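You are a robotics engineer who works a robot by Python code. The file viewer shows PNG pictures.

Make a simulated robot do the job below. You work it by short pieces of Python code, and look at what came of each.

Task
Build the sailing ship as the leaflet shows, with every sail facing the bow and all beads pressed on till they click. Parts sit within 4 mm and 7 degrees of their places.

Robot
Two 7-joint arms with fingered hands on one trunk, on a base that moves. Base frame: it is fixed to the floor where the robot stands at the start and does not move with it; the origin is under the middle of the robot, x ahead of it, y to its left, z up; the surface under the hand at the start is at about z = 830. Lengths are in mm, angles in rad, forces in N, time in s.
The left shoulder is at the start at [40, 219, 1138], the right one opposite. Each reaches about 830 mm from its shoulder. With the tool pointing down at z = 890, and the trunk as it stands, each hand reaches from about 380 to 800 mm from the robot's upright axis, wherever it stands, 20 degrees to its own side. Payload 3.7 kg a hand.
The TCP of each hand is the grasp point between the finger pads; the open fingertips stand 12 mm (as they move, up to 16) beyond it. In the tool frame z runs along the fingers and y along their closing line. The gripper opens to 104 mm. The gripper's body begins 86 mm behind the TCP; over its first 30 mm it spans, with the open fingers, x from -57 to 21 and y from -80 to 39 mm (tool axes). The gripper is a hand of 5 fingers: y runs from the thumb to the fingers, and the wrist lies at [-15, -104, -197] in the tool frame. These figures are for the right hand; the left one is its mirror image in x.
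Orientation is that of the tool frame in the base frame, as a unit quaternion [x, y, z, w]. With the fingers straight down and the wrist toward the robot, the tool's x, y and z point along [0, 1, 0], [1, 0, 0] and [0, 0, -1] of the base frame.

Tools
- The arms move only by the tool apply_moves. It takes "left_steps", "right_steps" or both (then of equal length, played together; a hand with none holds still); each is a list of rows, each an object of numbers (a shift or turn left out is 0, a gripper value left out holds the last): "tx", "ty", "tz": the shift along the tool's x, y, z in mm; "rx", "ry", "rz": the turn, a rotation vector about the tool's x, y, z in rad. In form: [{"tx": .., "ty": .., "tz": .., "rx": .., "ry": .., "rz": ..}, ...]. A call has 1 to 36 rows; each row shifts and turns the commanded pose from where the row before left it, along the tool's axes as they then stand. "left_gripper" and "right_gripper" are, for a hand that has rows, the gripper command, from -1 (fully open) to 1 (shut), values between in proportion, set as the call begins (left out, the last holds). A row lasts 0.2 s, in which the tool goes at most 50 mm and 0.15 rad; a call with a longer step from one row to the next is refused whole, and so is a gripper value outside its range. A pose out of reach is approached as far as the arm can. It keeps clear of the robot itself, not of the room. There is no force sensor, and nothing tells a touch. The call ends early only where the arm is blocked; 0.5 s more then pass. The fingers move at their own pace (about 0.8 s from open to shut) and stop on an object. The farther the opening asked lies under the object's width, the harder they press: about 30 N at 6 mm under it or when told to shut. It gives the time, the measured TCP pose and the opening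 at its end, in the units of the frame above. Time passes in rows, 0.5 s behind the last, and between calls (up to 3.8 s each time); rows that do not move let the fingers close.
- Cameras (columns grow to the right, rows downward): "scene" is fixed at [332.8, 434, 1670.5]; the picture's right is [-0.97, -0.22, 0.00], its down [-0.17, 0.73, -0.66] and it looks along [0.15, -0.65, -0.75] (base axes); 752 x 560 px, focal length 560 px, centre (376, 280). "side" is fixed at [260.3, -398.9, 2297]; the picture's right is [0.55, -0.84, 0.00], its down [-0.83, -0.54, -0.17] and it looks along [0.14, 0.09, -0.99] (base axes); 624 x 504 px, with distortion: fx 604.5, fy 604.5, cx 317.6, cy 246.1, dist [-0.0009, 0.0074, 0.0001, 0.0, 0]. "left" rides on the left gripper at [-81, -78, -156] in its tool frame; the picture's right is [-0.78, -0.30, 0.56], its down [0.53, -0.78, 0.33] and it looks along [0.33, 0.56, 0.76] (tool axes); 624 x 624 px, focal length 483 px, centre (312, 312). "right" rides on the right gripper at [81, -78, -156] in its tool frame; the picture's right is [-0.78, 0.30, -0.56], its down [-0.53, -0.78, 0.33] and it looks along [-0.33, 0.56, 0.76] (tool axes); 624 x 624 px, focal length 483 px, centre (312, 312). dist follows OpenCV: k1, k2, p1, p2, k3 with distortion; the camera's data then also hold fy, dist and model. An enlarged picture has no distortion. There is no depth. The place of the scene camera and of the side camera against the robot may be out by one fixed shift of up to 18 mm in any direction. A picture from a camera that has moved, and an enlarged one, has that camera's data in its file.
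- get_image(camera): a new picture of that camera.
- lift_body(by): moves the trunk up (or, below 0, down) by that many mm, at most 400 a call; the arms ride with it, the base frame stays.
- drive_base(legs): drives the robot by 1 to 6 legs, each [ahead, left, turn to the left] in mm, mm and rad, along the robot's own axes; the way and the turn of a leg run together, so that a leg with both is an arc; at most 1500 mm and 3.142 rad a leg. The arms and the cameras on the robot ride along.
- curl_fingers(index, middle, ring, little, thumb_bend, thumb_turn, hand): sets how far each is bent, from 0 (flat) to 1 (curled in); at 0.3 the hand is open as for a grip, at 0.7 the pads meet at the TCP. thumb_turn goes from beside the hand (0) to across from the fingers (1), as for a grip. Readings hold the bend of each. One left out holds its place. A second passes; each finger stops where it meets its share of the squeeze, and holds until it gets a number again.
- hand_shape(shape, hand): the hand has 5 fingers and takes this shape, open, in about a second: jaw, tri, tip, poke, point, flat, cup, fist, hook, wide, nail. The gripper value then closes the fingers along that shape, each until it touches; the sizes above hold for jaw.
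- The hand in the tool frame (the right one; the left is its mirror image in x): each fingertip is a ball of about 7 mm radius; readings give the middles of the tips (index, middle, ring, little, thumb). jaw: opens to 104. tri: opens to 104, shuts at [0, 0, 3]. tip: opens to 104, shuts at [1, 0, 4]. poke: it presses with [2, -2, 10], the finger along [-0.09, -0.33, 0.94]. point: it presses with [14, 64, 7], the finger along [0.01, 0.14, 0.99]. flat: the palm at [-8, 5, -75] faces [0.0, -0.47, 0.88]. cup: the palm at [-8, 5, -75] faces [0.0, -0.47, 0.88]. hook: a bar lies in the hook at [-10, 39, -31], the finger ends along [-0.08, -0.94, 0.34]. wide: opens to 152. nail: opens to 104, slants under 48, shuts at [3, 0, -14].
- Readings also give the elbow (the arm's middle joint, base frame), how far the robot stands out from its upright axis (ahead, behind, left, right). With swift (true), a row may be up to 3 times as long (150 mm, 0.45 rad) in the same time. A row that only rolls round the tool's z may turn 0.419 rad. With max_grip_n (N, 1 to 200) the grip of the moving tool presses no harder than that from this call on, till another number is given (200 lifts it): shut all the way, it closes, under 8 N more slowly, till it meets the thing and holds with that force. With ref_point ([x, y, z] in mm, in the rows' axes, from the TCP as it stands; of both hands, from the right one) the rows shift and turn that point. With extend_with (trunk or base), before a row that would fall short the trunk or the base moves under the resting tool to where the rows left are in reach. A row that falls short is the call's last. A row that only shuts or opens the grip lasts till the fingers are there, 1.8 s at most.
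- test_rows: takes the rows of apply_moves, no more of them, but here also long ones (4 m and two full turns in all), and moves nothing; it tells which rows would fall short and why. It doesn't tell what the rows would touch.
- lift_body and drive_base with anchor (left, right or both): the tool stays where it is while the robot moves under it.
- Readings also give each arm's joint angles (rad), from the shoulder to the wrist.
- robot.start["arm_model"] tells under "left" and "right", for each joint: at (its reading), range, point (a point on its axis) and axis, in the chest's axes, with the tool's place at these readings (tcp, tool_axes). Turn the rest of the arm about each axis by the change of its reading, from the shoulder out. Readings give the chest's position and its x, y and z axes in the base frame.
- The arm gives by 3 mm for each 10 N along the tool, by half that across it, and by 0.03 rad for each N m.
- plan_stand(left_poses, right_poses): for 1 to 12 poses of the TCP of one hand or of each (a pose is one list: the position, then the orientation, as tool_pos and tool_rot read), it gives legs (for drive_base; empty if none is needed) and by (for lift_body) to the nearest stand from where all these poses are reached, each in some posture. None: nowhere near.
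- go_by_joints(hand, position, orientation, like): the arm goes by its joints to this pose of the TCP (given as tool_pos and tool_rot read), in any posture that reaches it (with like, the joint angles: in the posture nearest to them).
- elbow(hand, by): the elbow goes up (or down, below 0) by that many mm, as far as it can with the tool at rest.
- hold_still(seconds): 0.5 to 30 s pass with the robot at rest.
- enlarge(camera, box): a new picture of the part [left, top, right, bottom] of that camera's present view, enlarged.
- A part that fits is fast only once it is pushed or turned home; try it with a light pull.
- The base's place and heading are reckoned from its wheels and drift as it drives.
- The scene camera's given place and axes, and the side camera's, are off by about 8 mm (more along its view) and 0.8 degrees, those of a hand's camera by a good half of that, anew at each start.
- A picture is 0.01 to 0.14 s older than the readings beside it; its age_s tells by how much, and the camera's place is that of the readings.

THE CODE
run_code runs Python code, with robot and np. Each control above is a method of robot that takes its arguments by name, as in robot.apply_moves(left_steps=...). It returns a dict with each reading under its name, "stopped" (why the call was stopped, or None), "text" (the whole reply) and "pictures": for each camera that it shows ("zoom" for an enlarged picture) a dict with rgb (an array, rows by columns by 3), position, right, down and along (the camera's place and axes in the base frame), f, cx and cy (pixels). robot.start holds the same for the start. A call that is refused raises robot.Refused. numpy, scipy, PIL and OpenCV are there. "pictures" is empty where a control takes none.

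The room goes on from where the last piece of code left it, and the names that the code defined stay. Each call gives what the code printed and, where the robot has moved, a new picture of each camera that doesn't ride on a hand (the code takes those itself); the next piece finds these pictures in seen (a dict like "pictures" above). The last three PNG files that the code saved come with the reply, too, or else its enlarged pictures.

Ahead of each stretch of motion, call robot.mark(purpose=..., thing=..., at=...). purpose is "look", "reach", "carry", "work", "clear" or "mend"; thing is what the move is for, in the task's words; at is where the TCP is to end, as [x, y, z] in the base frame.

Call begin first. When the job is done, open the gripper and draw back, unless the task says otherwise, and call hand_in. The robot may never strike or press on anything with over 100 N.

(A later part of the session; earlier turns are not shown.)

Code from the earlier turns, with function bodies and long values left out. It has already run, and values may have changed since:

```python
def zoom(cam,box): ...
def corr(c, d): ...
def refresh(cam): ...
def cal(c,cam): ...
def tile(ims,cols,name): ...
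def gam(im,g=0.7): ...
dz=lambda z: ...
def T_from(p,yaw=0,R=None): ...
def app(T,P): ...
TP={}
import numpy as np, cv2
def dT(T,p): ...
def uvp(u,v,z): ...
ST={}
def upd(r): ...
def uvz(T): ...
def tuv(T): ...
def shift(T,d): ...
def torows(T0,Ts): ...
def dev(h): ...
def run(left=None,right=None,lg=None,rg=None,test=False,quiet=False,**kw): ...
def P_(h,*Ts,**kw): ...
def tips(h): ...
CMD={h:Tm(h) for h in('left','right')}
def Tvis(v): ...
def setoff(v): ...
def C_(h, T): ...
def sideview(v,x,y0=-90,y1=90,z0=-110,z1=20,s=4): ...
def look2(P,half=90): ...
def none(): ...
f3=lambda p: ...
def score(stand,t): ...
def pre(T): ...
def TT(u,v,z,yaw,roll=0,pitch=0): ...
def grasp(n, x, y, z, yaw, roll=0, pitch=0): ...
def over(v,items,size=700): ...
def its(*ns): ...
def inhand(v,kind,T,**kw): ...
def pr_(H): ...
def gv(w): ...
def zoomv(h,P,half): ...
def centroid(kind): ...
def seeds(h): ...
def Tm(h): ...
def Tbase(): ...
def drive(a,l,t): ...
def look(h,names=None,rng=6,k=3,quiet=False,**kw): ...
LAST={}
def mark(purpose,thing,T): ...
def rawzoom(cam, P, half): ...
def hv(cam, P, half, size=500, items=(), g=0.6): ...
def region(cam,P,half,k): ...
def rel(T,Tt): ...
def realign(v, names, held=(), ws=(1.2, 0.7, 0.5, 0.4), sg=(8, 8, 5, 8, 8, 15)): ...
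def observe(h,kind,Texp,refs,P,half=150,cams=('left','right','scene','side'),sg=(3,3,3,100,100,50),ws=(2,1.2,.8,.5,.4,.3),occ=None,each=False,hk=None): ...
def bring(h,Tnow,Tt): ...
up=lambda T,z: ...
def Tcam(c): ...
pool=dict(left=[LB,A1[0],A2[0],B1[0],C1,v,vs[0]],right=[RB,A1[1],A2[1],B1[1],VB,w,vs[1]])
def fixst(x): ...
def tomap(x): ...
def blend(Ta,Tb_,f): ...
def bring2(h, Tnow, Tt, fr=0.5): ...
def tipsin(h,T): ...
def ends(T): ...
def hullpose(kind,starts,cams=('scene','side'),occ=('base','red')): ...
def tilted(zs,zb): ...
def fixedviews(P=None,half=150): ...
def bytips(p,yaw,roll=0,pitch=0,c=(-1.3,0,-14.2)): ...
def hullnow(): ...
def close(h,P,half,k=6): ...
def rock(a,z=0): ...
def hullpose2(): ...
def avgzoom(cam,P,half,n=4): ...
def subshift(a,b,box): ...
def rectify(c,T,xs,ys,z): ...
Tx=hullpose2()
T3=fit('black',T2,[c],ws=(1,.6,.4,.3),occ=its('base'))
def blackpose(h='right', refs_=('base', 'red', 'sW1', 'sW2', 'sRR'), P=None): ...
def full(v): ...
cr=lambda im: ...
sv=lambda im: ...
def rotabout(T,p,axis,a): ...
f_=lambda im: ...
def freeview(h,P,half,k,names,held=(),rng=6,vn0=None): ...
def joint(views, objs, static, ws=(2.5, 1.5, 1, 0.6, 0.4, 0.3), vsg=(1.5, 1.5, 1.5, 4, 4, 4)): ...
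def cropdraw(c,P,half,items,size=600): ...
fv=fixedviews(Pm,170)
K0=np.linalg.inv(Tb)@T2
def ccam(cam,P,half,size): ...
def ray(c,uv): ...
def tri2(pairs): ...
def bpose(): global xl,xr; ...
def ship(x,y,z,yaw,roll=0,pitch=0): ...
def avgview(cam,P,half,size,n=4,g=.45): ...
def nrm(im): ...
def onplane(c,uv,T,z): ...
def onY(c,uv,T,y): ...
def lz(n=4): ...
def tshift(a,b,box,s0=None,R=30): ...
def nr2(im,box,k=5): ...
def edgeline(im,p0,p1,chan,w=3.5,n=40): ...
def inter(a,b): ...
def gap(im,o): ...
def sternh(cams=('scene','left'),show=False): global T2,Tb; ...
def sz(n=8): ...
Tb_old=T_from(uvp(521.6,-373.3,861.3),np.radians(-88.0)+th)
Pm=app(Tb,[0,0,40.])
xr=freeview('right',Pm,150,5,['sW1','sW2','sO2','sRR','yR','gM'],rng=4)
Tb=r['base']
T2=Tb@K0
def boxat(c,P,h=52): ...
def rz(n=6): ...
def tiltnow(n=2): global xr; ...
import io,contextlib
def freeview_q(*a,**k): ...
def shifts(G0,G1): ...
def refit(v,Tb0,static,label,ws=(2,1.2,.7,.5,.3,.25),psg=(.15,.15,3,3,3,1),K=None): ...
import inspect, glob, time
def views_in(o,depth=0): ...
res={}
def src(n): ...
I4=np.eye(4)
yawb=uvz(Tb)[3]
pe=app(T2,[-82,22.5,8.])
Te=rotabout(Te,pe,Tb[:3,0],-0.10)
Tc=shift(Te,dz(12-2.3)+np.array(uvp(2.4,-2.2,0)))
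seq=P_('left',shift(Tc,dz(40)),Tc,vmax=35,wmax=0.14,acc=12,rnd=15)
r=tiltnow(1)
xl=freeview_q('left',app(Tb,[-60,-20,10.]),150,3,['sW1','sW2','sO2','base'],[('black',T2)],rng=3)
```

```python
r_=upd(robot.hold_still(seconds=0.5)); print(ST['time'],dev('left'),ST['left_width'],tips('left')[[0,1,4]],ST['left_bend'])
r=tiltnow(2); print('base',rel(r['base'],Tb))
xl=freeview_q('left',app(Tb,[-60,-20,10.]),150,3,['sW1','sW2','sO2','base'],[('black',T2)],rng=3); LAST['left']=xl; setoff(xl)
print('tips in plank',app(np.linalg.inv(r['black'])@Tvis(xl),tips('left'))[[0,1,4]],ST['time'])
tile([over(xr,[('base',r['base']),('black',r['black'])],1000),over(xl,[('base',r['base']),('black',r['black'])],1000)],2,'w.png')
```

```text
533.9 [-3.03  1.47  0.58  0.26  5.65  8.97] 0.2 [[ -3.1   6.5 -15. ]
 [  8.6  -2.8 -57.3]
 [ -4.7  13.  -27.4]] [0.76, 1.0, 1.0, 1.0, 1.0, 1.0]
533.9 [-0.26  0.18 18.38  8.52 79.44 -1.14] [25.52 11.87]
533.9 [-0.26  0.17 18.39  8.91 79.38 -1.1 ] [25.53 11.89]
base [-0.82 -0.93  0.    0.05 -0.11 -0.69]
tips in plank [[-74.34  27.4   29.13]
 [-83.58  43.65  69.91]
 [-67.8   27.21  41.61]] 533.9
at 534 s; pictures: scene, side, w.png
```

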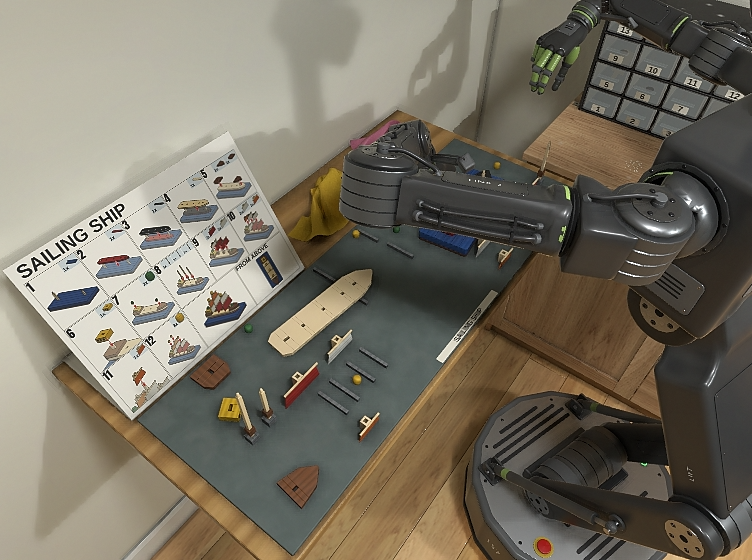

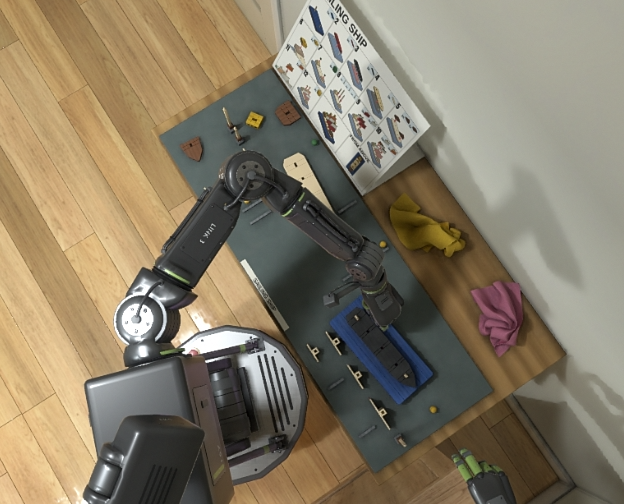

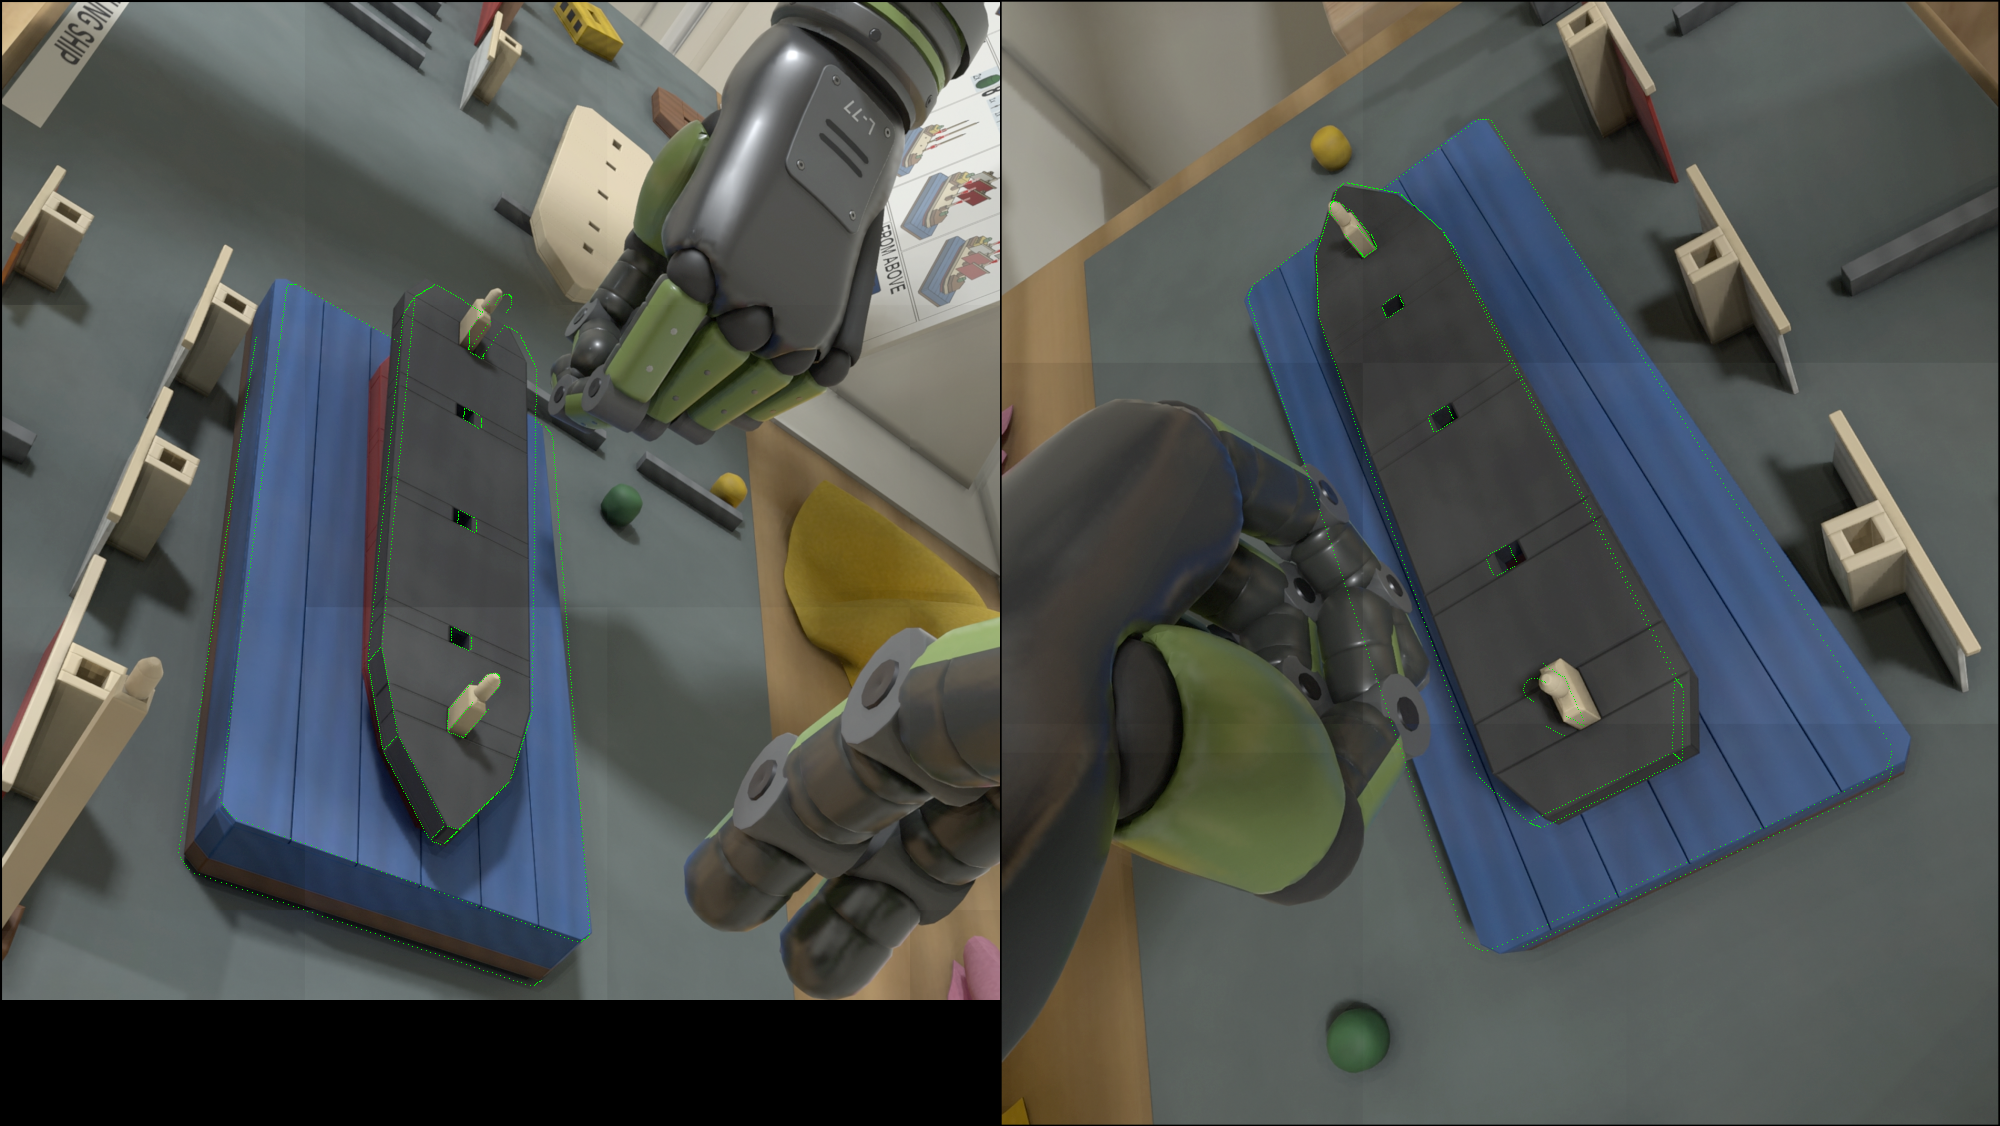

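```python
def rebase(Tg=None,show=True):
    global Tb,T2,xr,K0,yawb
    if Tg is not None: Tb=Tg; TP['base']=Tb; T2=Tb@K0
    xr=freeview_q('right',Pm,150,5,['sW1','sW2','sO2','sRR','yR','gM'],rng=1,vn0=xr['vn'])
    with contextlib.redirect_stdout(io.StringIO()):
        r=joint([xr],dict(base=['base',Tb,(4,4,.05,.3,.3,40),None],black=['black',K0,(.1,.1,1,3,5,1),'base']),['sW1','sW2','sO2','sRR','yR','gM'],ws=(4,3,2,1.2,.7,.5,.3))
    print('base moved',rel(r['base'],Tb)); Tb=r['base']; TP['base']=Tb; TP['red']=Tb.copy(); T2=Tb@K0; yawb=uvz(Tb)[3]
K0=np.linalg.inv(res['An'][1]['base'])@res['An'][1]['black']; K0=dT(K0,np.zeros(6))
rebase(Tb@T_from([0,-2.0,0],0.02)); r=tiltnow(2); print(uvz(Tb))
mark('mend','black hull',CMD['left'])
run(left=[CMD['left']],lg=gv(42)); print(tips('left')[[0,1,4]])
run(left=[CMD['left']],lg=1,max_grip_n=30); print(tips('left')[[0,1,4]])
xl=freeview_q('left',app(Tb,[-60,-20,10.]),150,3,['sW1','sW2','sO2','base'],[('black',T2)],rng=3); LAST['left']=xl; setoff(xl)
print('tips in plank',app(np.linalg.inv(T2)@Tvis(xl),tips('left'))[[0,1,4]],ST['time'])
r=tiltnow(2)
tile([over(xr,[('base',r['base']),('black',r['black'])],1000),over(xl,[('base',r['base']),('black',r['black'])],1000)],2,'w.png')
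```

```text
base moved [-1.14 -0.65 -0.01 -0.08  0.05  0.97]
533.9 [-0.29  0.18 18.19 -1.04 79.84 -1.42] [25.37 11.65]
533.9 [-0.29  0.18 18.19 -0.93 79.89 -1.37] [25.37 11.64]
[ 520.64 -341.78  861.22  -83.21]
left t 535.0 rows 1 cmd [ 543.41 -262.44  897.62  -84.87] dev [-2.94  1.51  0.58  0.26  5.65  8.97] w 42.2
[[ -1.1  27.8 -14. ]
 [  9.1  -2.  -47.1]
 [ -0.9 -28.7 -14.7]]
left t 538.1 rows 1 cmd [ 543.41 -262.44  897.62  -84.87] dev [-3.03  1.47  0.58  0.26  5.65  8.97] w 0.0
[[ -4.5   3.7 -14. ]
 [  9.5  -4.  -46.8]
 [ -1.8  -7.9 -13.6]]
tips in plank [[-75.77  29.13  27.38]
 [-83.13  46.6   58.55]
 [-87.32  31.98  26.71]] 538.1
538.1 [-0.29  0.18 18.19 -0.95 79.88 -1.42] [25.37 11.65]
538.1 [-0.29  0.18 18.19 -0.88 79.84 -1.41] [25.37 11.65]
at 538 s; pictures: scene, side, w.png
```

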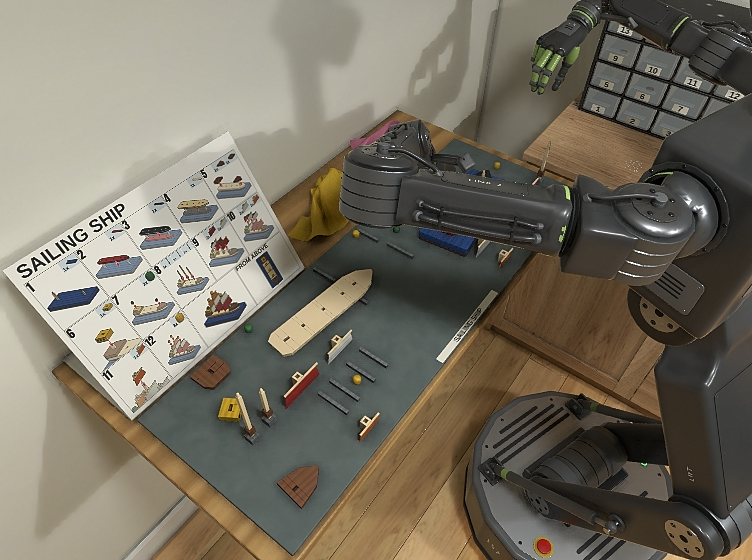

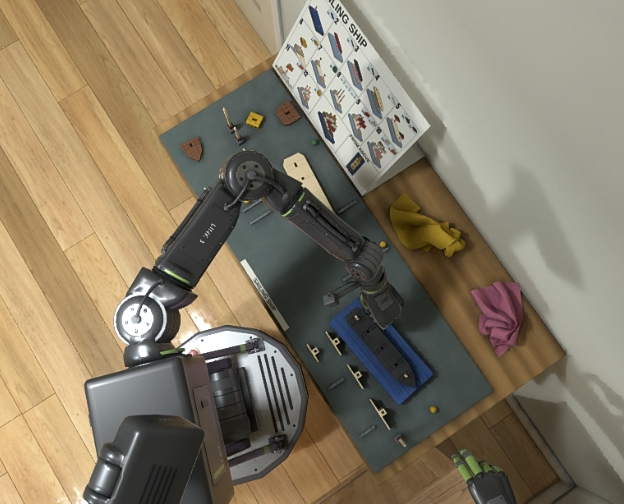

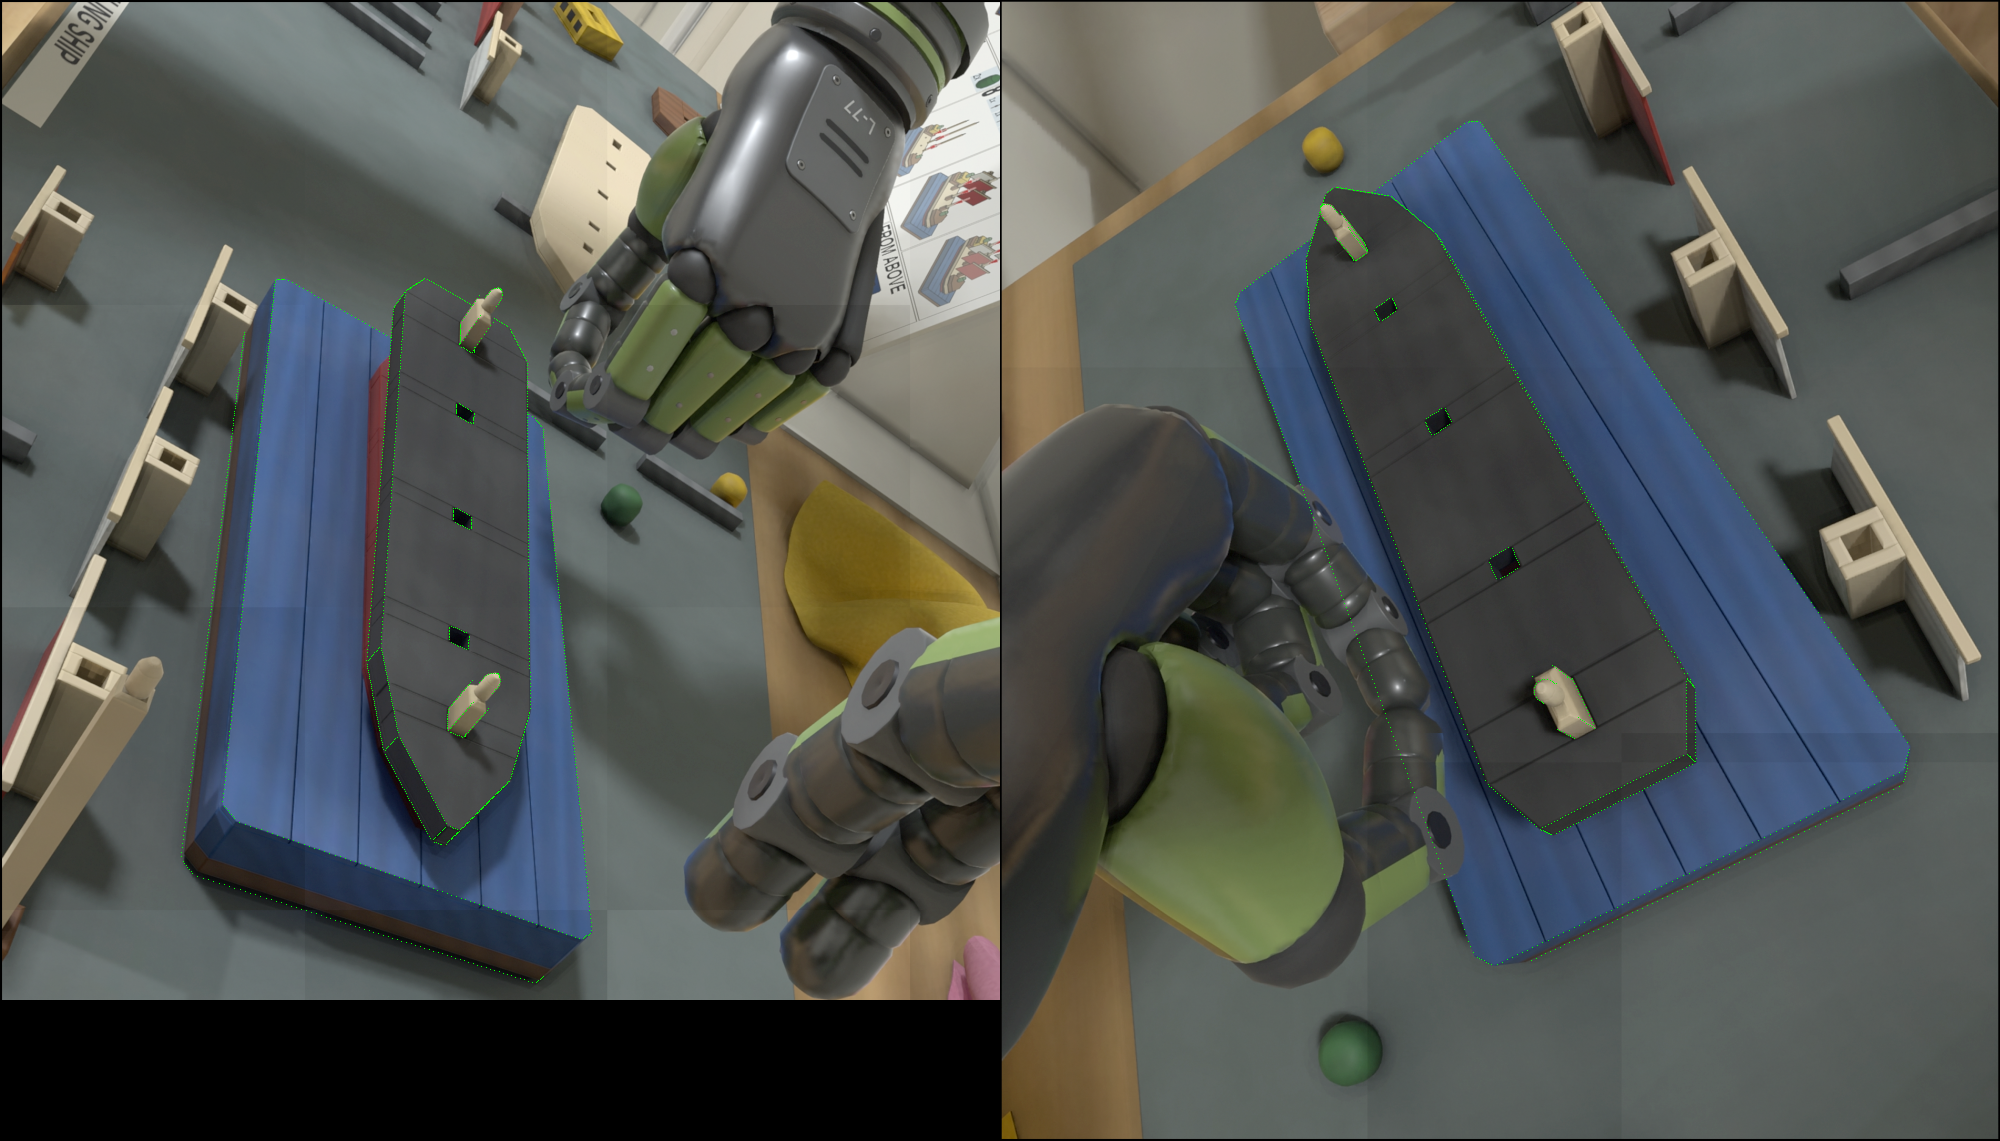

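```python
Tp0=shift(CMD['left'],-7.6*Tb[:3,1]+dz(-10.2-1.0))
def loadpose(T0,mm,comp=(-2.6,5.4)): return shift(T0,dz(-mm)+np.array(uvp(comp[0]*mm/25,comp[1]*mm/25,0)))
Tp1=loadpose(Tp0,15.5)
mark('mend','black hull',Tp1)
run(left=P_('left',shift(Tp0,dz(4)),Tp0,Tp1,vmax=5,acc=3,vend=1.2,rnd=1))
print(tips('left')[[0,1,4]])
xl=freeview_q('left',app(Tb,[-60,-20,10.]),150,3,['sW1','sW2','sO2','base'],[('black',T2)],rng=3); LAST['left']=xl
print('tips in plank',app(np.linalg.inv(T2)@Tvis(xl),tips('left'))[[0,1,4]],ST['time'])
r=tiltnow(2); print('base',rel(r['base'],Tb))
pe=app(T2,[-82,22.5,8.])
tile([hv('left',pe+dz(5),30,800),hv('right',pe+dz(5),40,800)],2,'w.png')
```

```text
left t 540.1 rows 9 cmd [ 534.25 -259.99  870.93  -84.87] dev [ -1.53  -2.67  14.17 -15.1    1.62  11.64] w 0.0
[[ -5.4   2.2 -15.2]
 [  8.5  -1.8 -58.5]
 [  0.3  -6.2 -16.5]]
tips in plank [[-76.12  20.61  15.78]
 [-80.41  38.88  57.39]
 [-84.44  26.55  16.38]] 540.1
540.1 [-0.27  0.19 18.17 -3.77 79.77 -0.79] [25.34 11.64]
540.1 [-0.27  0.2  18.16 -3.8  79.85 -0.69] [25.34 11.62]
base [-0.06  0.01 -0.01 -0.06  0.03  0.13]
at 540 s; pictures: scene, side, w.png
```

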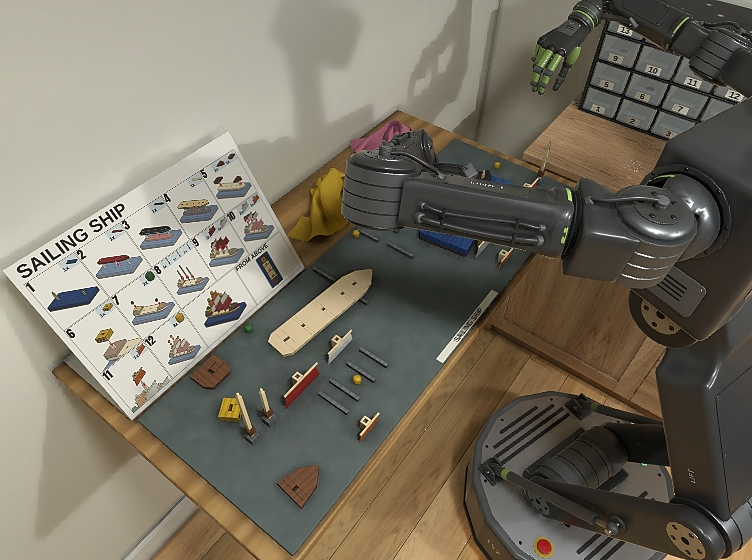

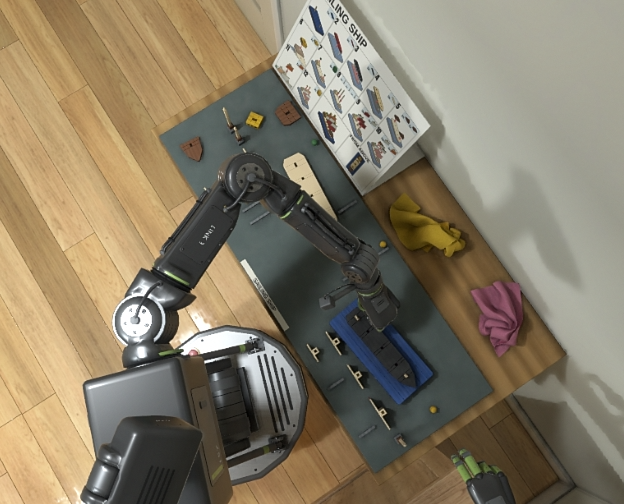

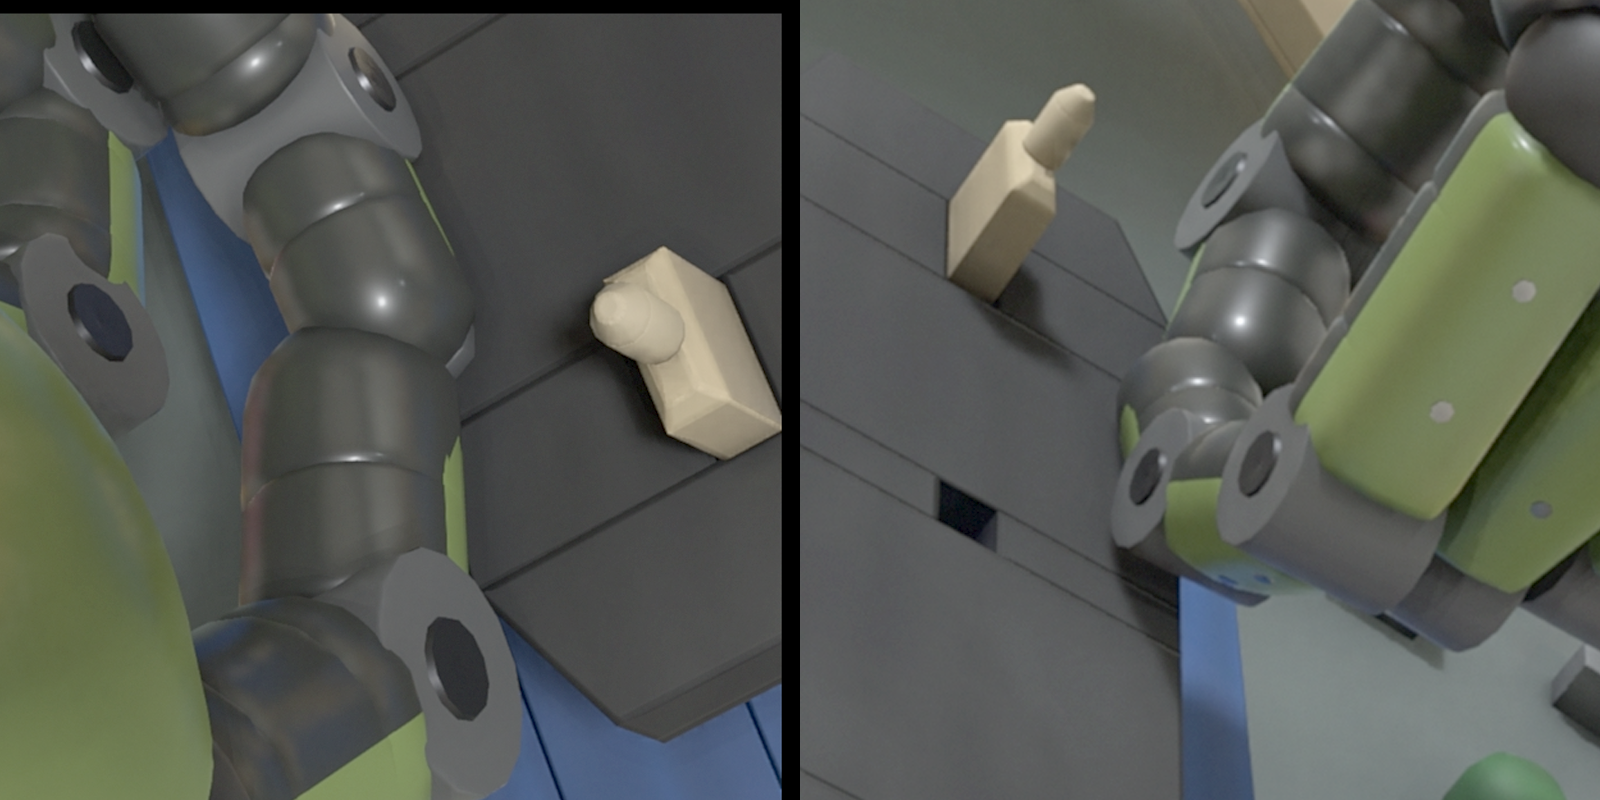

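```python
Tp2=shift(loadpose(Tp0,27.0),-0.5*Tb[:3,1])
mark('mend','black hull',Tp2)
run(left=P_('left',Tp2,vmax=2,acc=1.0,vend=0.8))
print(tips('left')[[0,1,4]])
r=tiltnow(2); print('base',rel(r['base'],Tb))
d=dev('left')
if 18<d[2]<28:
    t0=time.time(); r_=upd(robot.hold_still(seconds=30)); print(time.time()-t0,dev('left'),tips('left')[[0,4]])
    r=tiltnow(2); print('base',rel(r['base'],Tb))
xl=freeview_q('left',app(Tb,[-60,-20,10.]),150,3,['sW1','sW2','sO2','base'],[('black',T2)],rng=3); LAST['left']=xl
print('tips in plank',app(np.linalg.inv(T2)@Tvis(xl),tips('left'))[[0,1,4]],ST['time'])
tile([hv('left',pe+dz(5),30,800),hv('right',pe+dz(5),40,800)],2,'w.png')
```

```text
left t 541.9 rows 8 cmd [ 532.56 -257.57  859.43  -84.87] dev [  1.27  -6.9   24.17 -28.67  -1.98  12.55] w 0.0
[[ -4.8   2.1 -15.4]
 [  8.5  -1.8 -58.5]
 [  0.4  -7.6 -16.9]]
541.9 [-0.27  0.19 18.15 -6.36 79.65 -0.66] [25.31 11.63]
541.9 [-0.28  0.19 18.15 -6.25 79.65 -0.65] [25.31 11.63]
base [ 0.01  0.03 -0.01 -0.06  0.02  0.19]
80.23954582214355 [  1.22  -7.04  24.17 -28.67  -1.98  12.55] [[ -4.8   2.1 -15.4]
 [  0.4  -7.6 -16.9]]
571.9 [-0.27  0.19 18.15 -6.61 79.72 -0.57] [25.32 11.62]
571.9 [-0.28  0.19 18.15 -6.71 79.67 -0.66] [25.32 11.63]
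base [ 0.09  0.03 -0.01 -0.06  0.02  0.21]
tips in plank [[-75.52  21.29  14.74]
 [-80.36  38.85  56.19]
 [-85.18  26.73  15.45]] 571.9
at 572 s; pictures: scene, side, w.png
```

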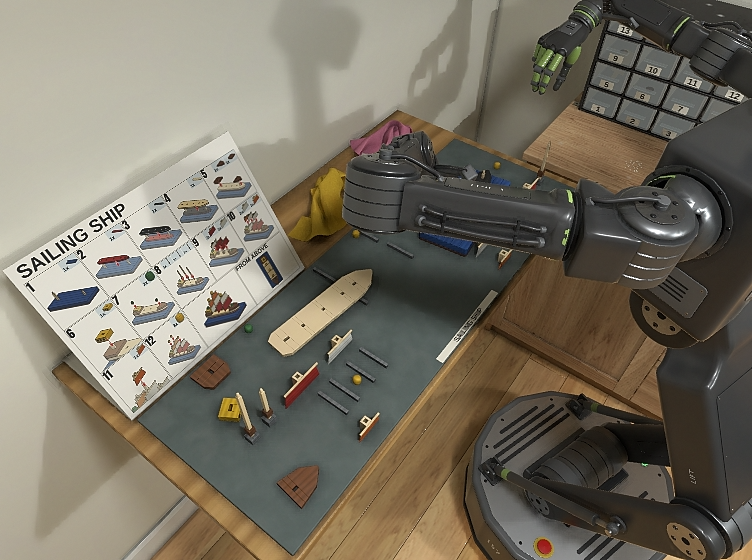

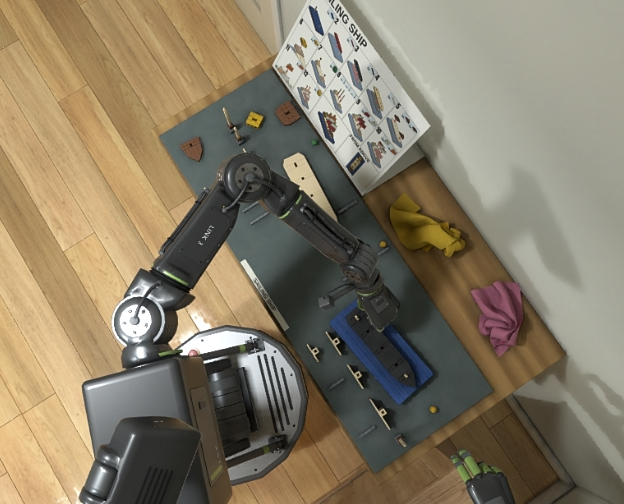

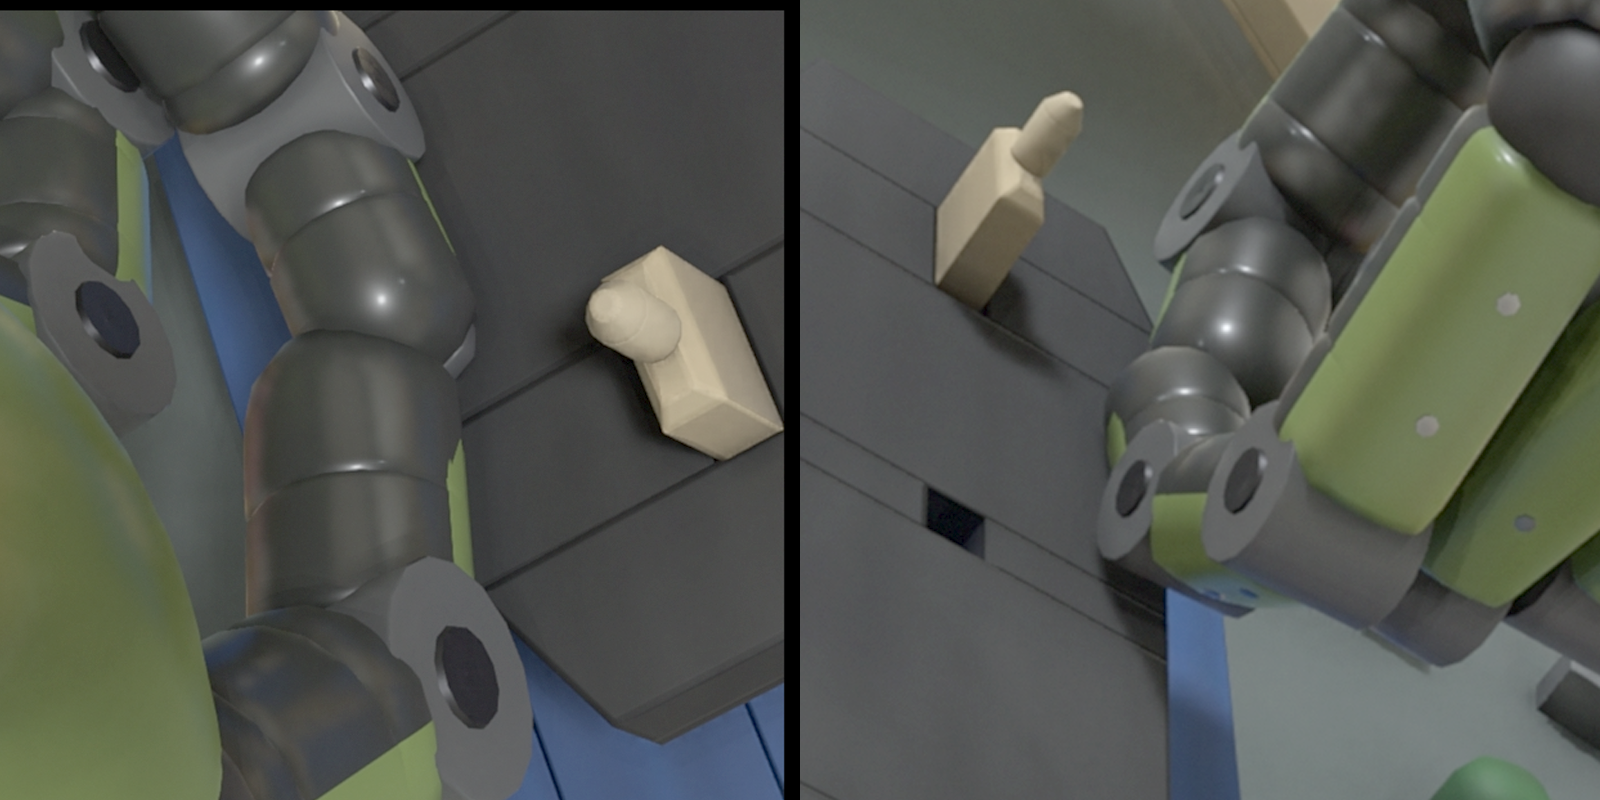

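```python
def tiltfree():
    with contextlib.redirect_stdout(io.StringIO()):
        r=joint([xr],dict(base=['base',Tb,(.5,.5,.5,5,5,3),None],black=['black',K0,(.15,.15,3,20,20,2),'base']),['sW1','sW2','sO2','sRR','yR','gM'],ws=(1.2,.7,.5,.3,.25))
    Kk=np.linalg.inv(r['base'])@r['black']; print(' free',rel(r['black'],r['base']),app(Kk,[[-90,0,0],[82,0,0]])[:,2],'base',rel(r['base'],Tb))
tiltfree()
b_=refresh('right'); cR=corr(cal(b_,'right'),xr['vn'])
RB=[boxat(cR,app(T2,[-85,-8,8.])),boxat(cR,app(T2,[92,-3,8.]))]
GL=rz(6)
def lp(mm): return shift(loadpose(Tp0,mm),-0.5*Tb[:3,1]*mm/27)
mark('mend','black hull',lp(2.5))
run(left=P_('left',lp(2.5),vmax=7,acc=3,vend=1)); print(tips('left')[[0,4]])
r=tiltnow(2); tiltfree()
GU=rz(6)
tile([gam(GU[0].astype(np.uint8),.5),np.clip(128+8*(GL[0]-GU[0]),0,255).astype(np.uint8),gam(GU[1].astype(np.uint8),.5),np.clip(128+8*(GL[1]-GU[1]),0,255).astype(np.uint8)],2,'w.png')
```

```text
free [-0.28  0.18 18.17 -6.29 79.61 -0.75] [25.33 11.65] base [-0.04  0.07 -0.15 -0.65  0.4   0.3 ]
left t 574.0 rows 8 cmd [ 535.56 -262.8   883.93  -84.87] dev [-2.    0.72  1.27 -2.29  7.14  7.18] w 0.0
[[ -5.5   1.7 -13.6]
 [  0.   -6.  -15.5]]
574.0 [-0.29  0.18 18.2  -2.27 79.82 -1.32] [25.38 11.67]
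574.0 [-0.29  0.18 18.19 -2.09 79.71 -1.35] [25.36 11.66]
 free [-0.29  0.18 18.19 -1.55 79.49 -1.41] [25.34 11.68] base [-0.04  0.15 -0.1  -0.55  0.64  0.14]
at 605 s; pictures: scene, side, w.png
```

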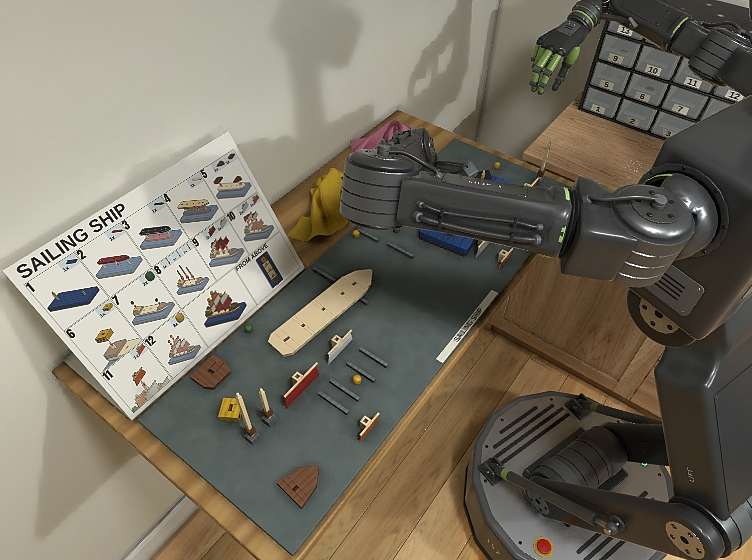

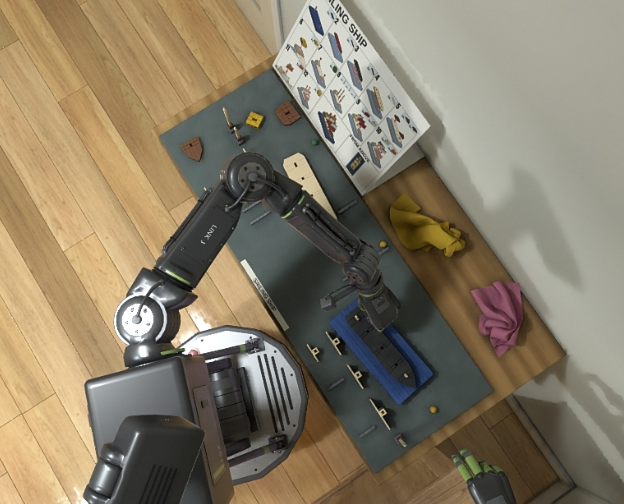

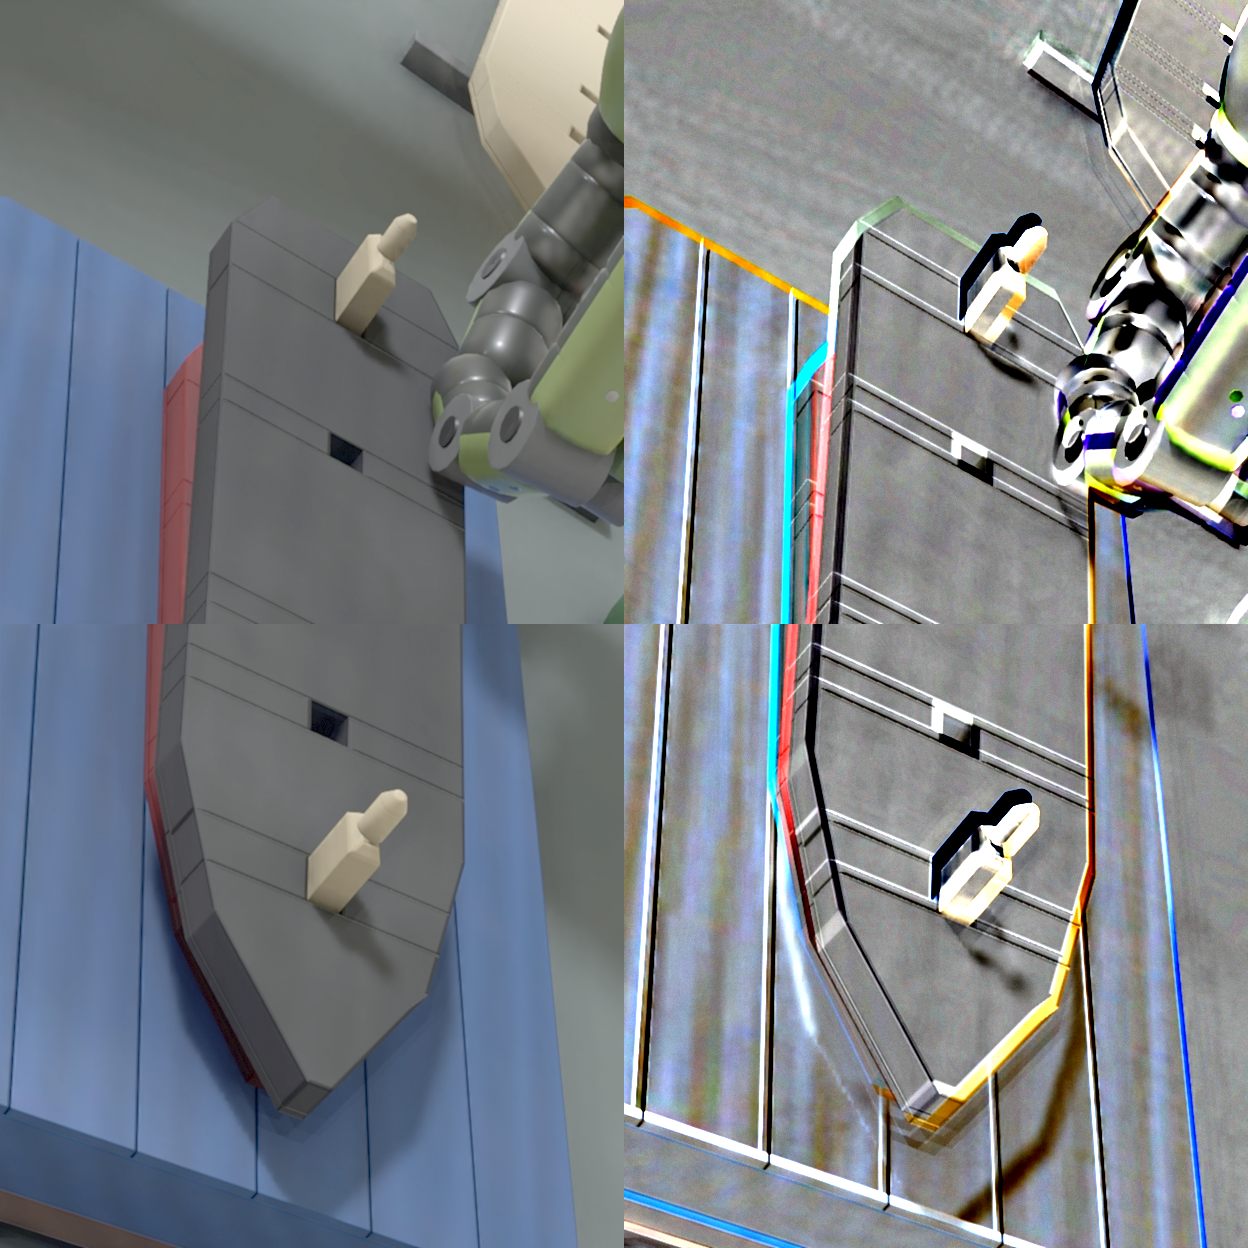

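```python
r_=upd(robot.hold_still(seconds=0.5)); print(ST['time'],dev('left'),tips('left')[[0,4]])
r=tiltnow(2); print('base',rel(r['base'],Tb))
r_=upd(robot.hold_still(seconds=0.5)); print(ST['time'],dev('left'),tips('left')[[0,4]])
r=tiltnow(1)
none()
```

```text
607.5 [-1.78  0.71  1.27 -2.29  7.14  7.18] [[ -5.5   1.7 -13.6]
 [  0.   -6.  -15.5]]
607.5 [-0.29  0.18 18.18 -2.18 79.59 -1.38] [25.33 11.66]
607.5 [-0.29  0.19 18.19 -1.93 79.6  -1.34] [25.34 11.67]
base [ 0.07  0.19 -0.01 -0.05  0.05 -0.18]
632.4 [-1.78  0.71  1.27 -2.29  7.14  7.18] [[ -5.5   1.7 -13.6]
 [  0.   -6.  -15.5]]
632.4 [-0.29  0.19 18.19 -1.96 79.62 -1.4 ] [25.35 11.67]
at 643 s; pictures: scene, side, n.png
```

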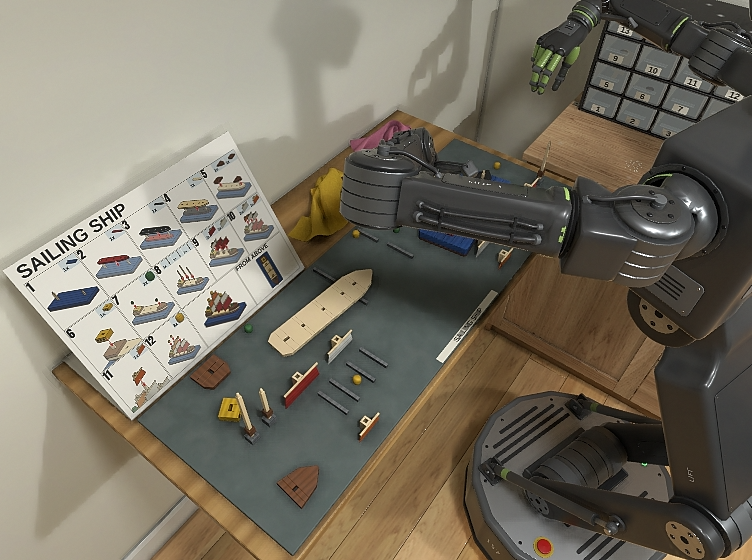

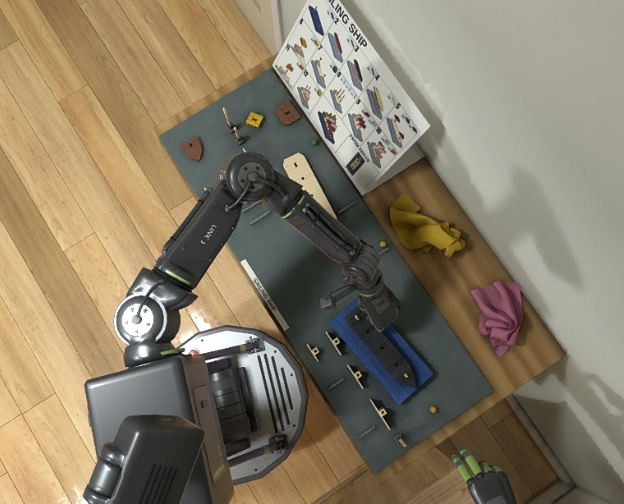

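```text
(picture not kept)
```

```python
def cyc(n,lo=4.0,hi=27.0,per=6): return [lp(lo+(hi-lo)*(1-np.cos(2*np.pi*(k+1)/per))/2) for k in range(n*per)]
mark('mend','black hull',lp(4))
run(left=cyc(6)); print(tips('left')[[0,4]])
r=tiltnow(2); print('base',rel(r['base'],Tb))
xl=freeview_q('left',app(Tb,[-60,-20,10.]),150,2,['sW1','sW2','sO2','base'],[('black',T2)],rng=3); LAST['left']=xl
print('tips in plank',app(np.linalg.inv(r['black'])@Tvis(xl),tips('left'))[[0,1,4]],ST['time'])
none()
```

```text
left t 651.5 rows 36 cmd [ 535.37 -262.48  882.43  -84.87] dev [-1.28  0.42  2.67 -2.55  8.97 11.22] w 0.0
[[ -5.5   1.7 -13.6]
 [ -0.5  -5.1 -15.4]]
651.5 [-0.28  0.18 18.18 -6.23 79.5  -0.59] [25.33 11.67]
651.5 [-0.28  0.18 18.17 -6.32 79.31 -0.73] [25.3  11.68]
base [ 0.15  0.42 -0.01 -0.05  0.05 -0.92]
tips in plank [[-76.69  21.42  14.13]
 [-81.33  39.83  56.42]
 [-83.42  26.67  15.41]] 651.5
at 680 s; pictures: scene, side, n.png
```

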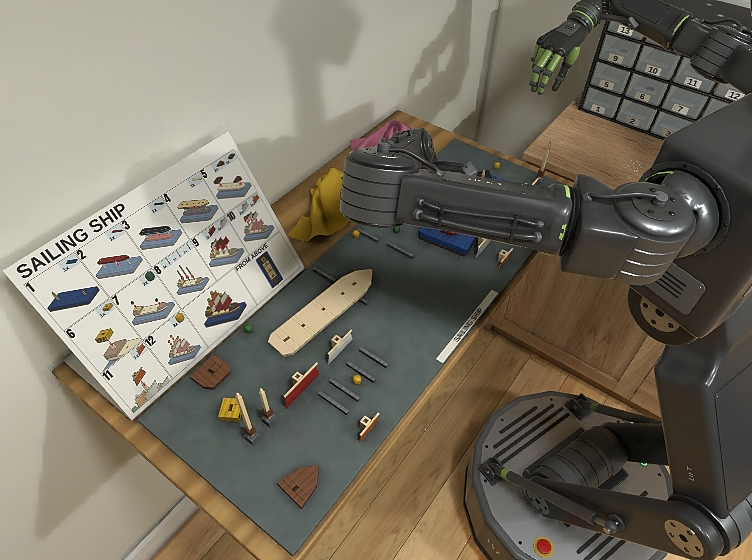

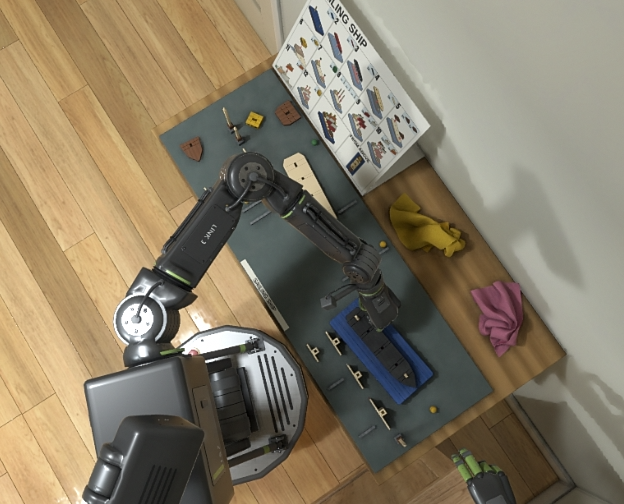

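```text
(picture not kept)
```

```python
Tb=r['base']; TP['base']=Tb; TP['red']=Tb.copy(); T2=Tb@K0
for i in range(3):
    r_=upd(robot.hold_still(seconds=0.5)); r=tiltnow(1); print('   base',rel(r['base'],Tb),dev('left')[:3])
# quick series of single zooms: is the hull jittering?
b_=refresh('right'); cR=corr(cal(b_,'right'),xr['vn']); bx=boxat(cR,app(T2,[-85,-8,8.]))
Z=[zoom('right',bx)['rgb'].astype(np.float32) for i in range(6)]
sd=np.clip(np.std(Z,0)*20,0,255).astype(np.uint8)
tile([gam(np.mean(Z,0).astype(np.uint8),.5),sd],2,'w.png')
```

```text
682.0 [-0.28  0.19 18.17 -5.95 79.24 -0.71] [25.29 11.68]
   base [-0.04 -0.02 -0.   -0.04  0.04  0.09] [-0.87 -0.28  3.97]
694.8 [-0.28  0.19 18.17 -6.2  79.36 -0.72] [25.3  11.67]
   base [-0.03 -0.04 -0.01 -0.05  0.05  0.15] [-0.91 -0.18  3.97]
707.5 [-0.28  0.19 18.17 -5.92 79.15 -0.76] [25.29 11.69]
   base [-0.03 -0.05 -0.01 -0.04  0.04  0.33] [-1.   -0.22  3.97]
at 723 s; pictures: scene, side, w.png
```

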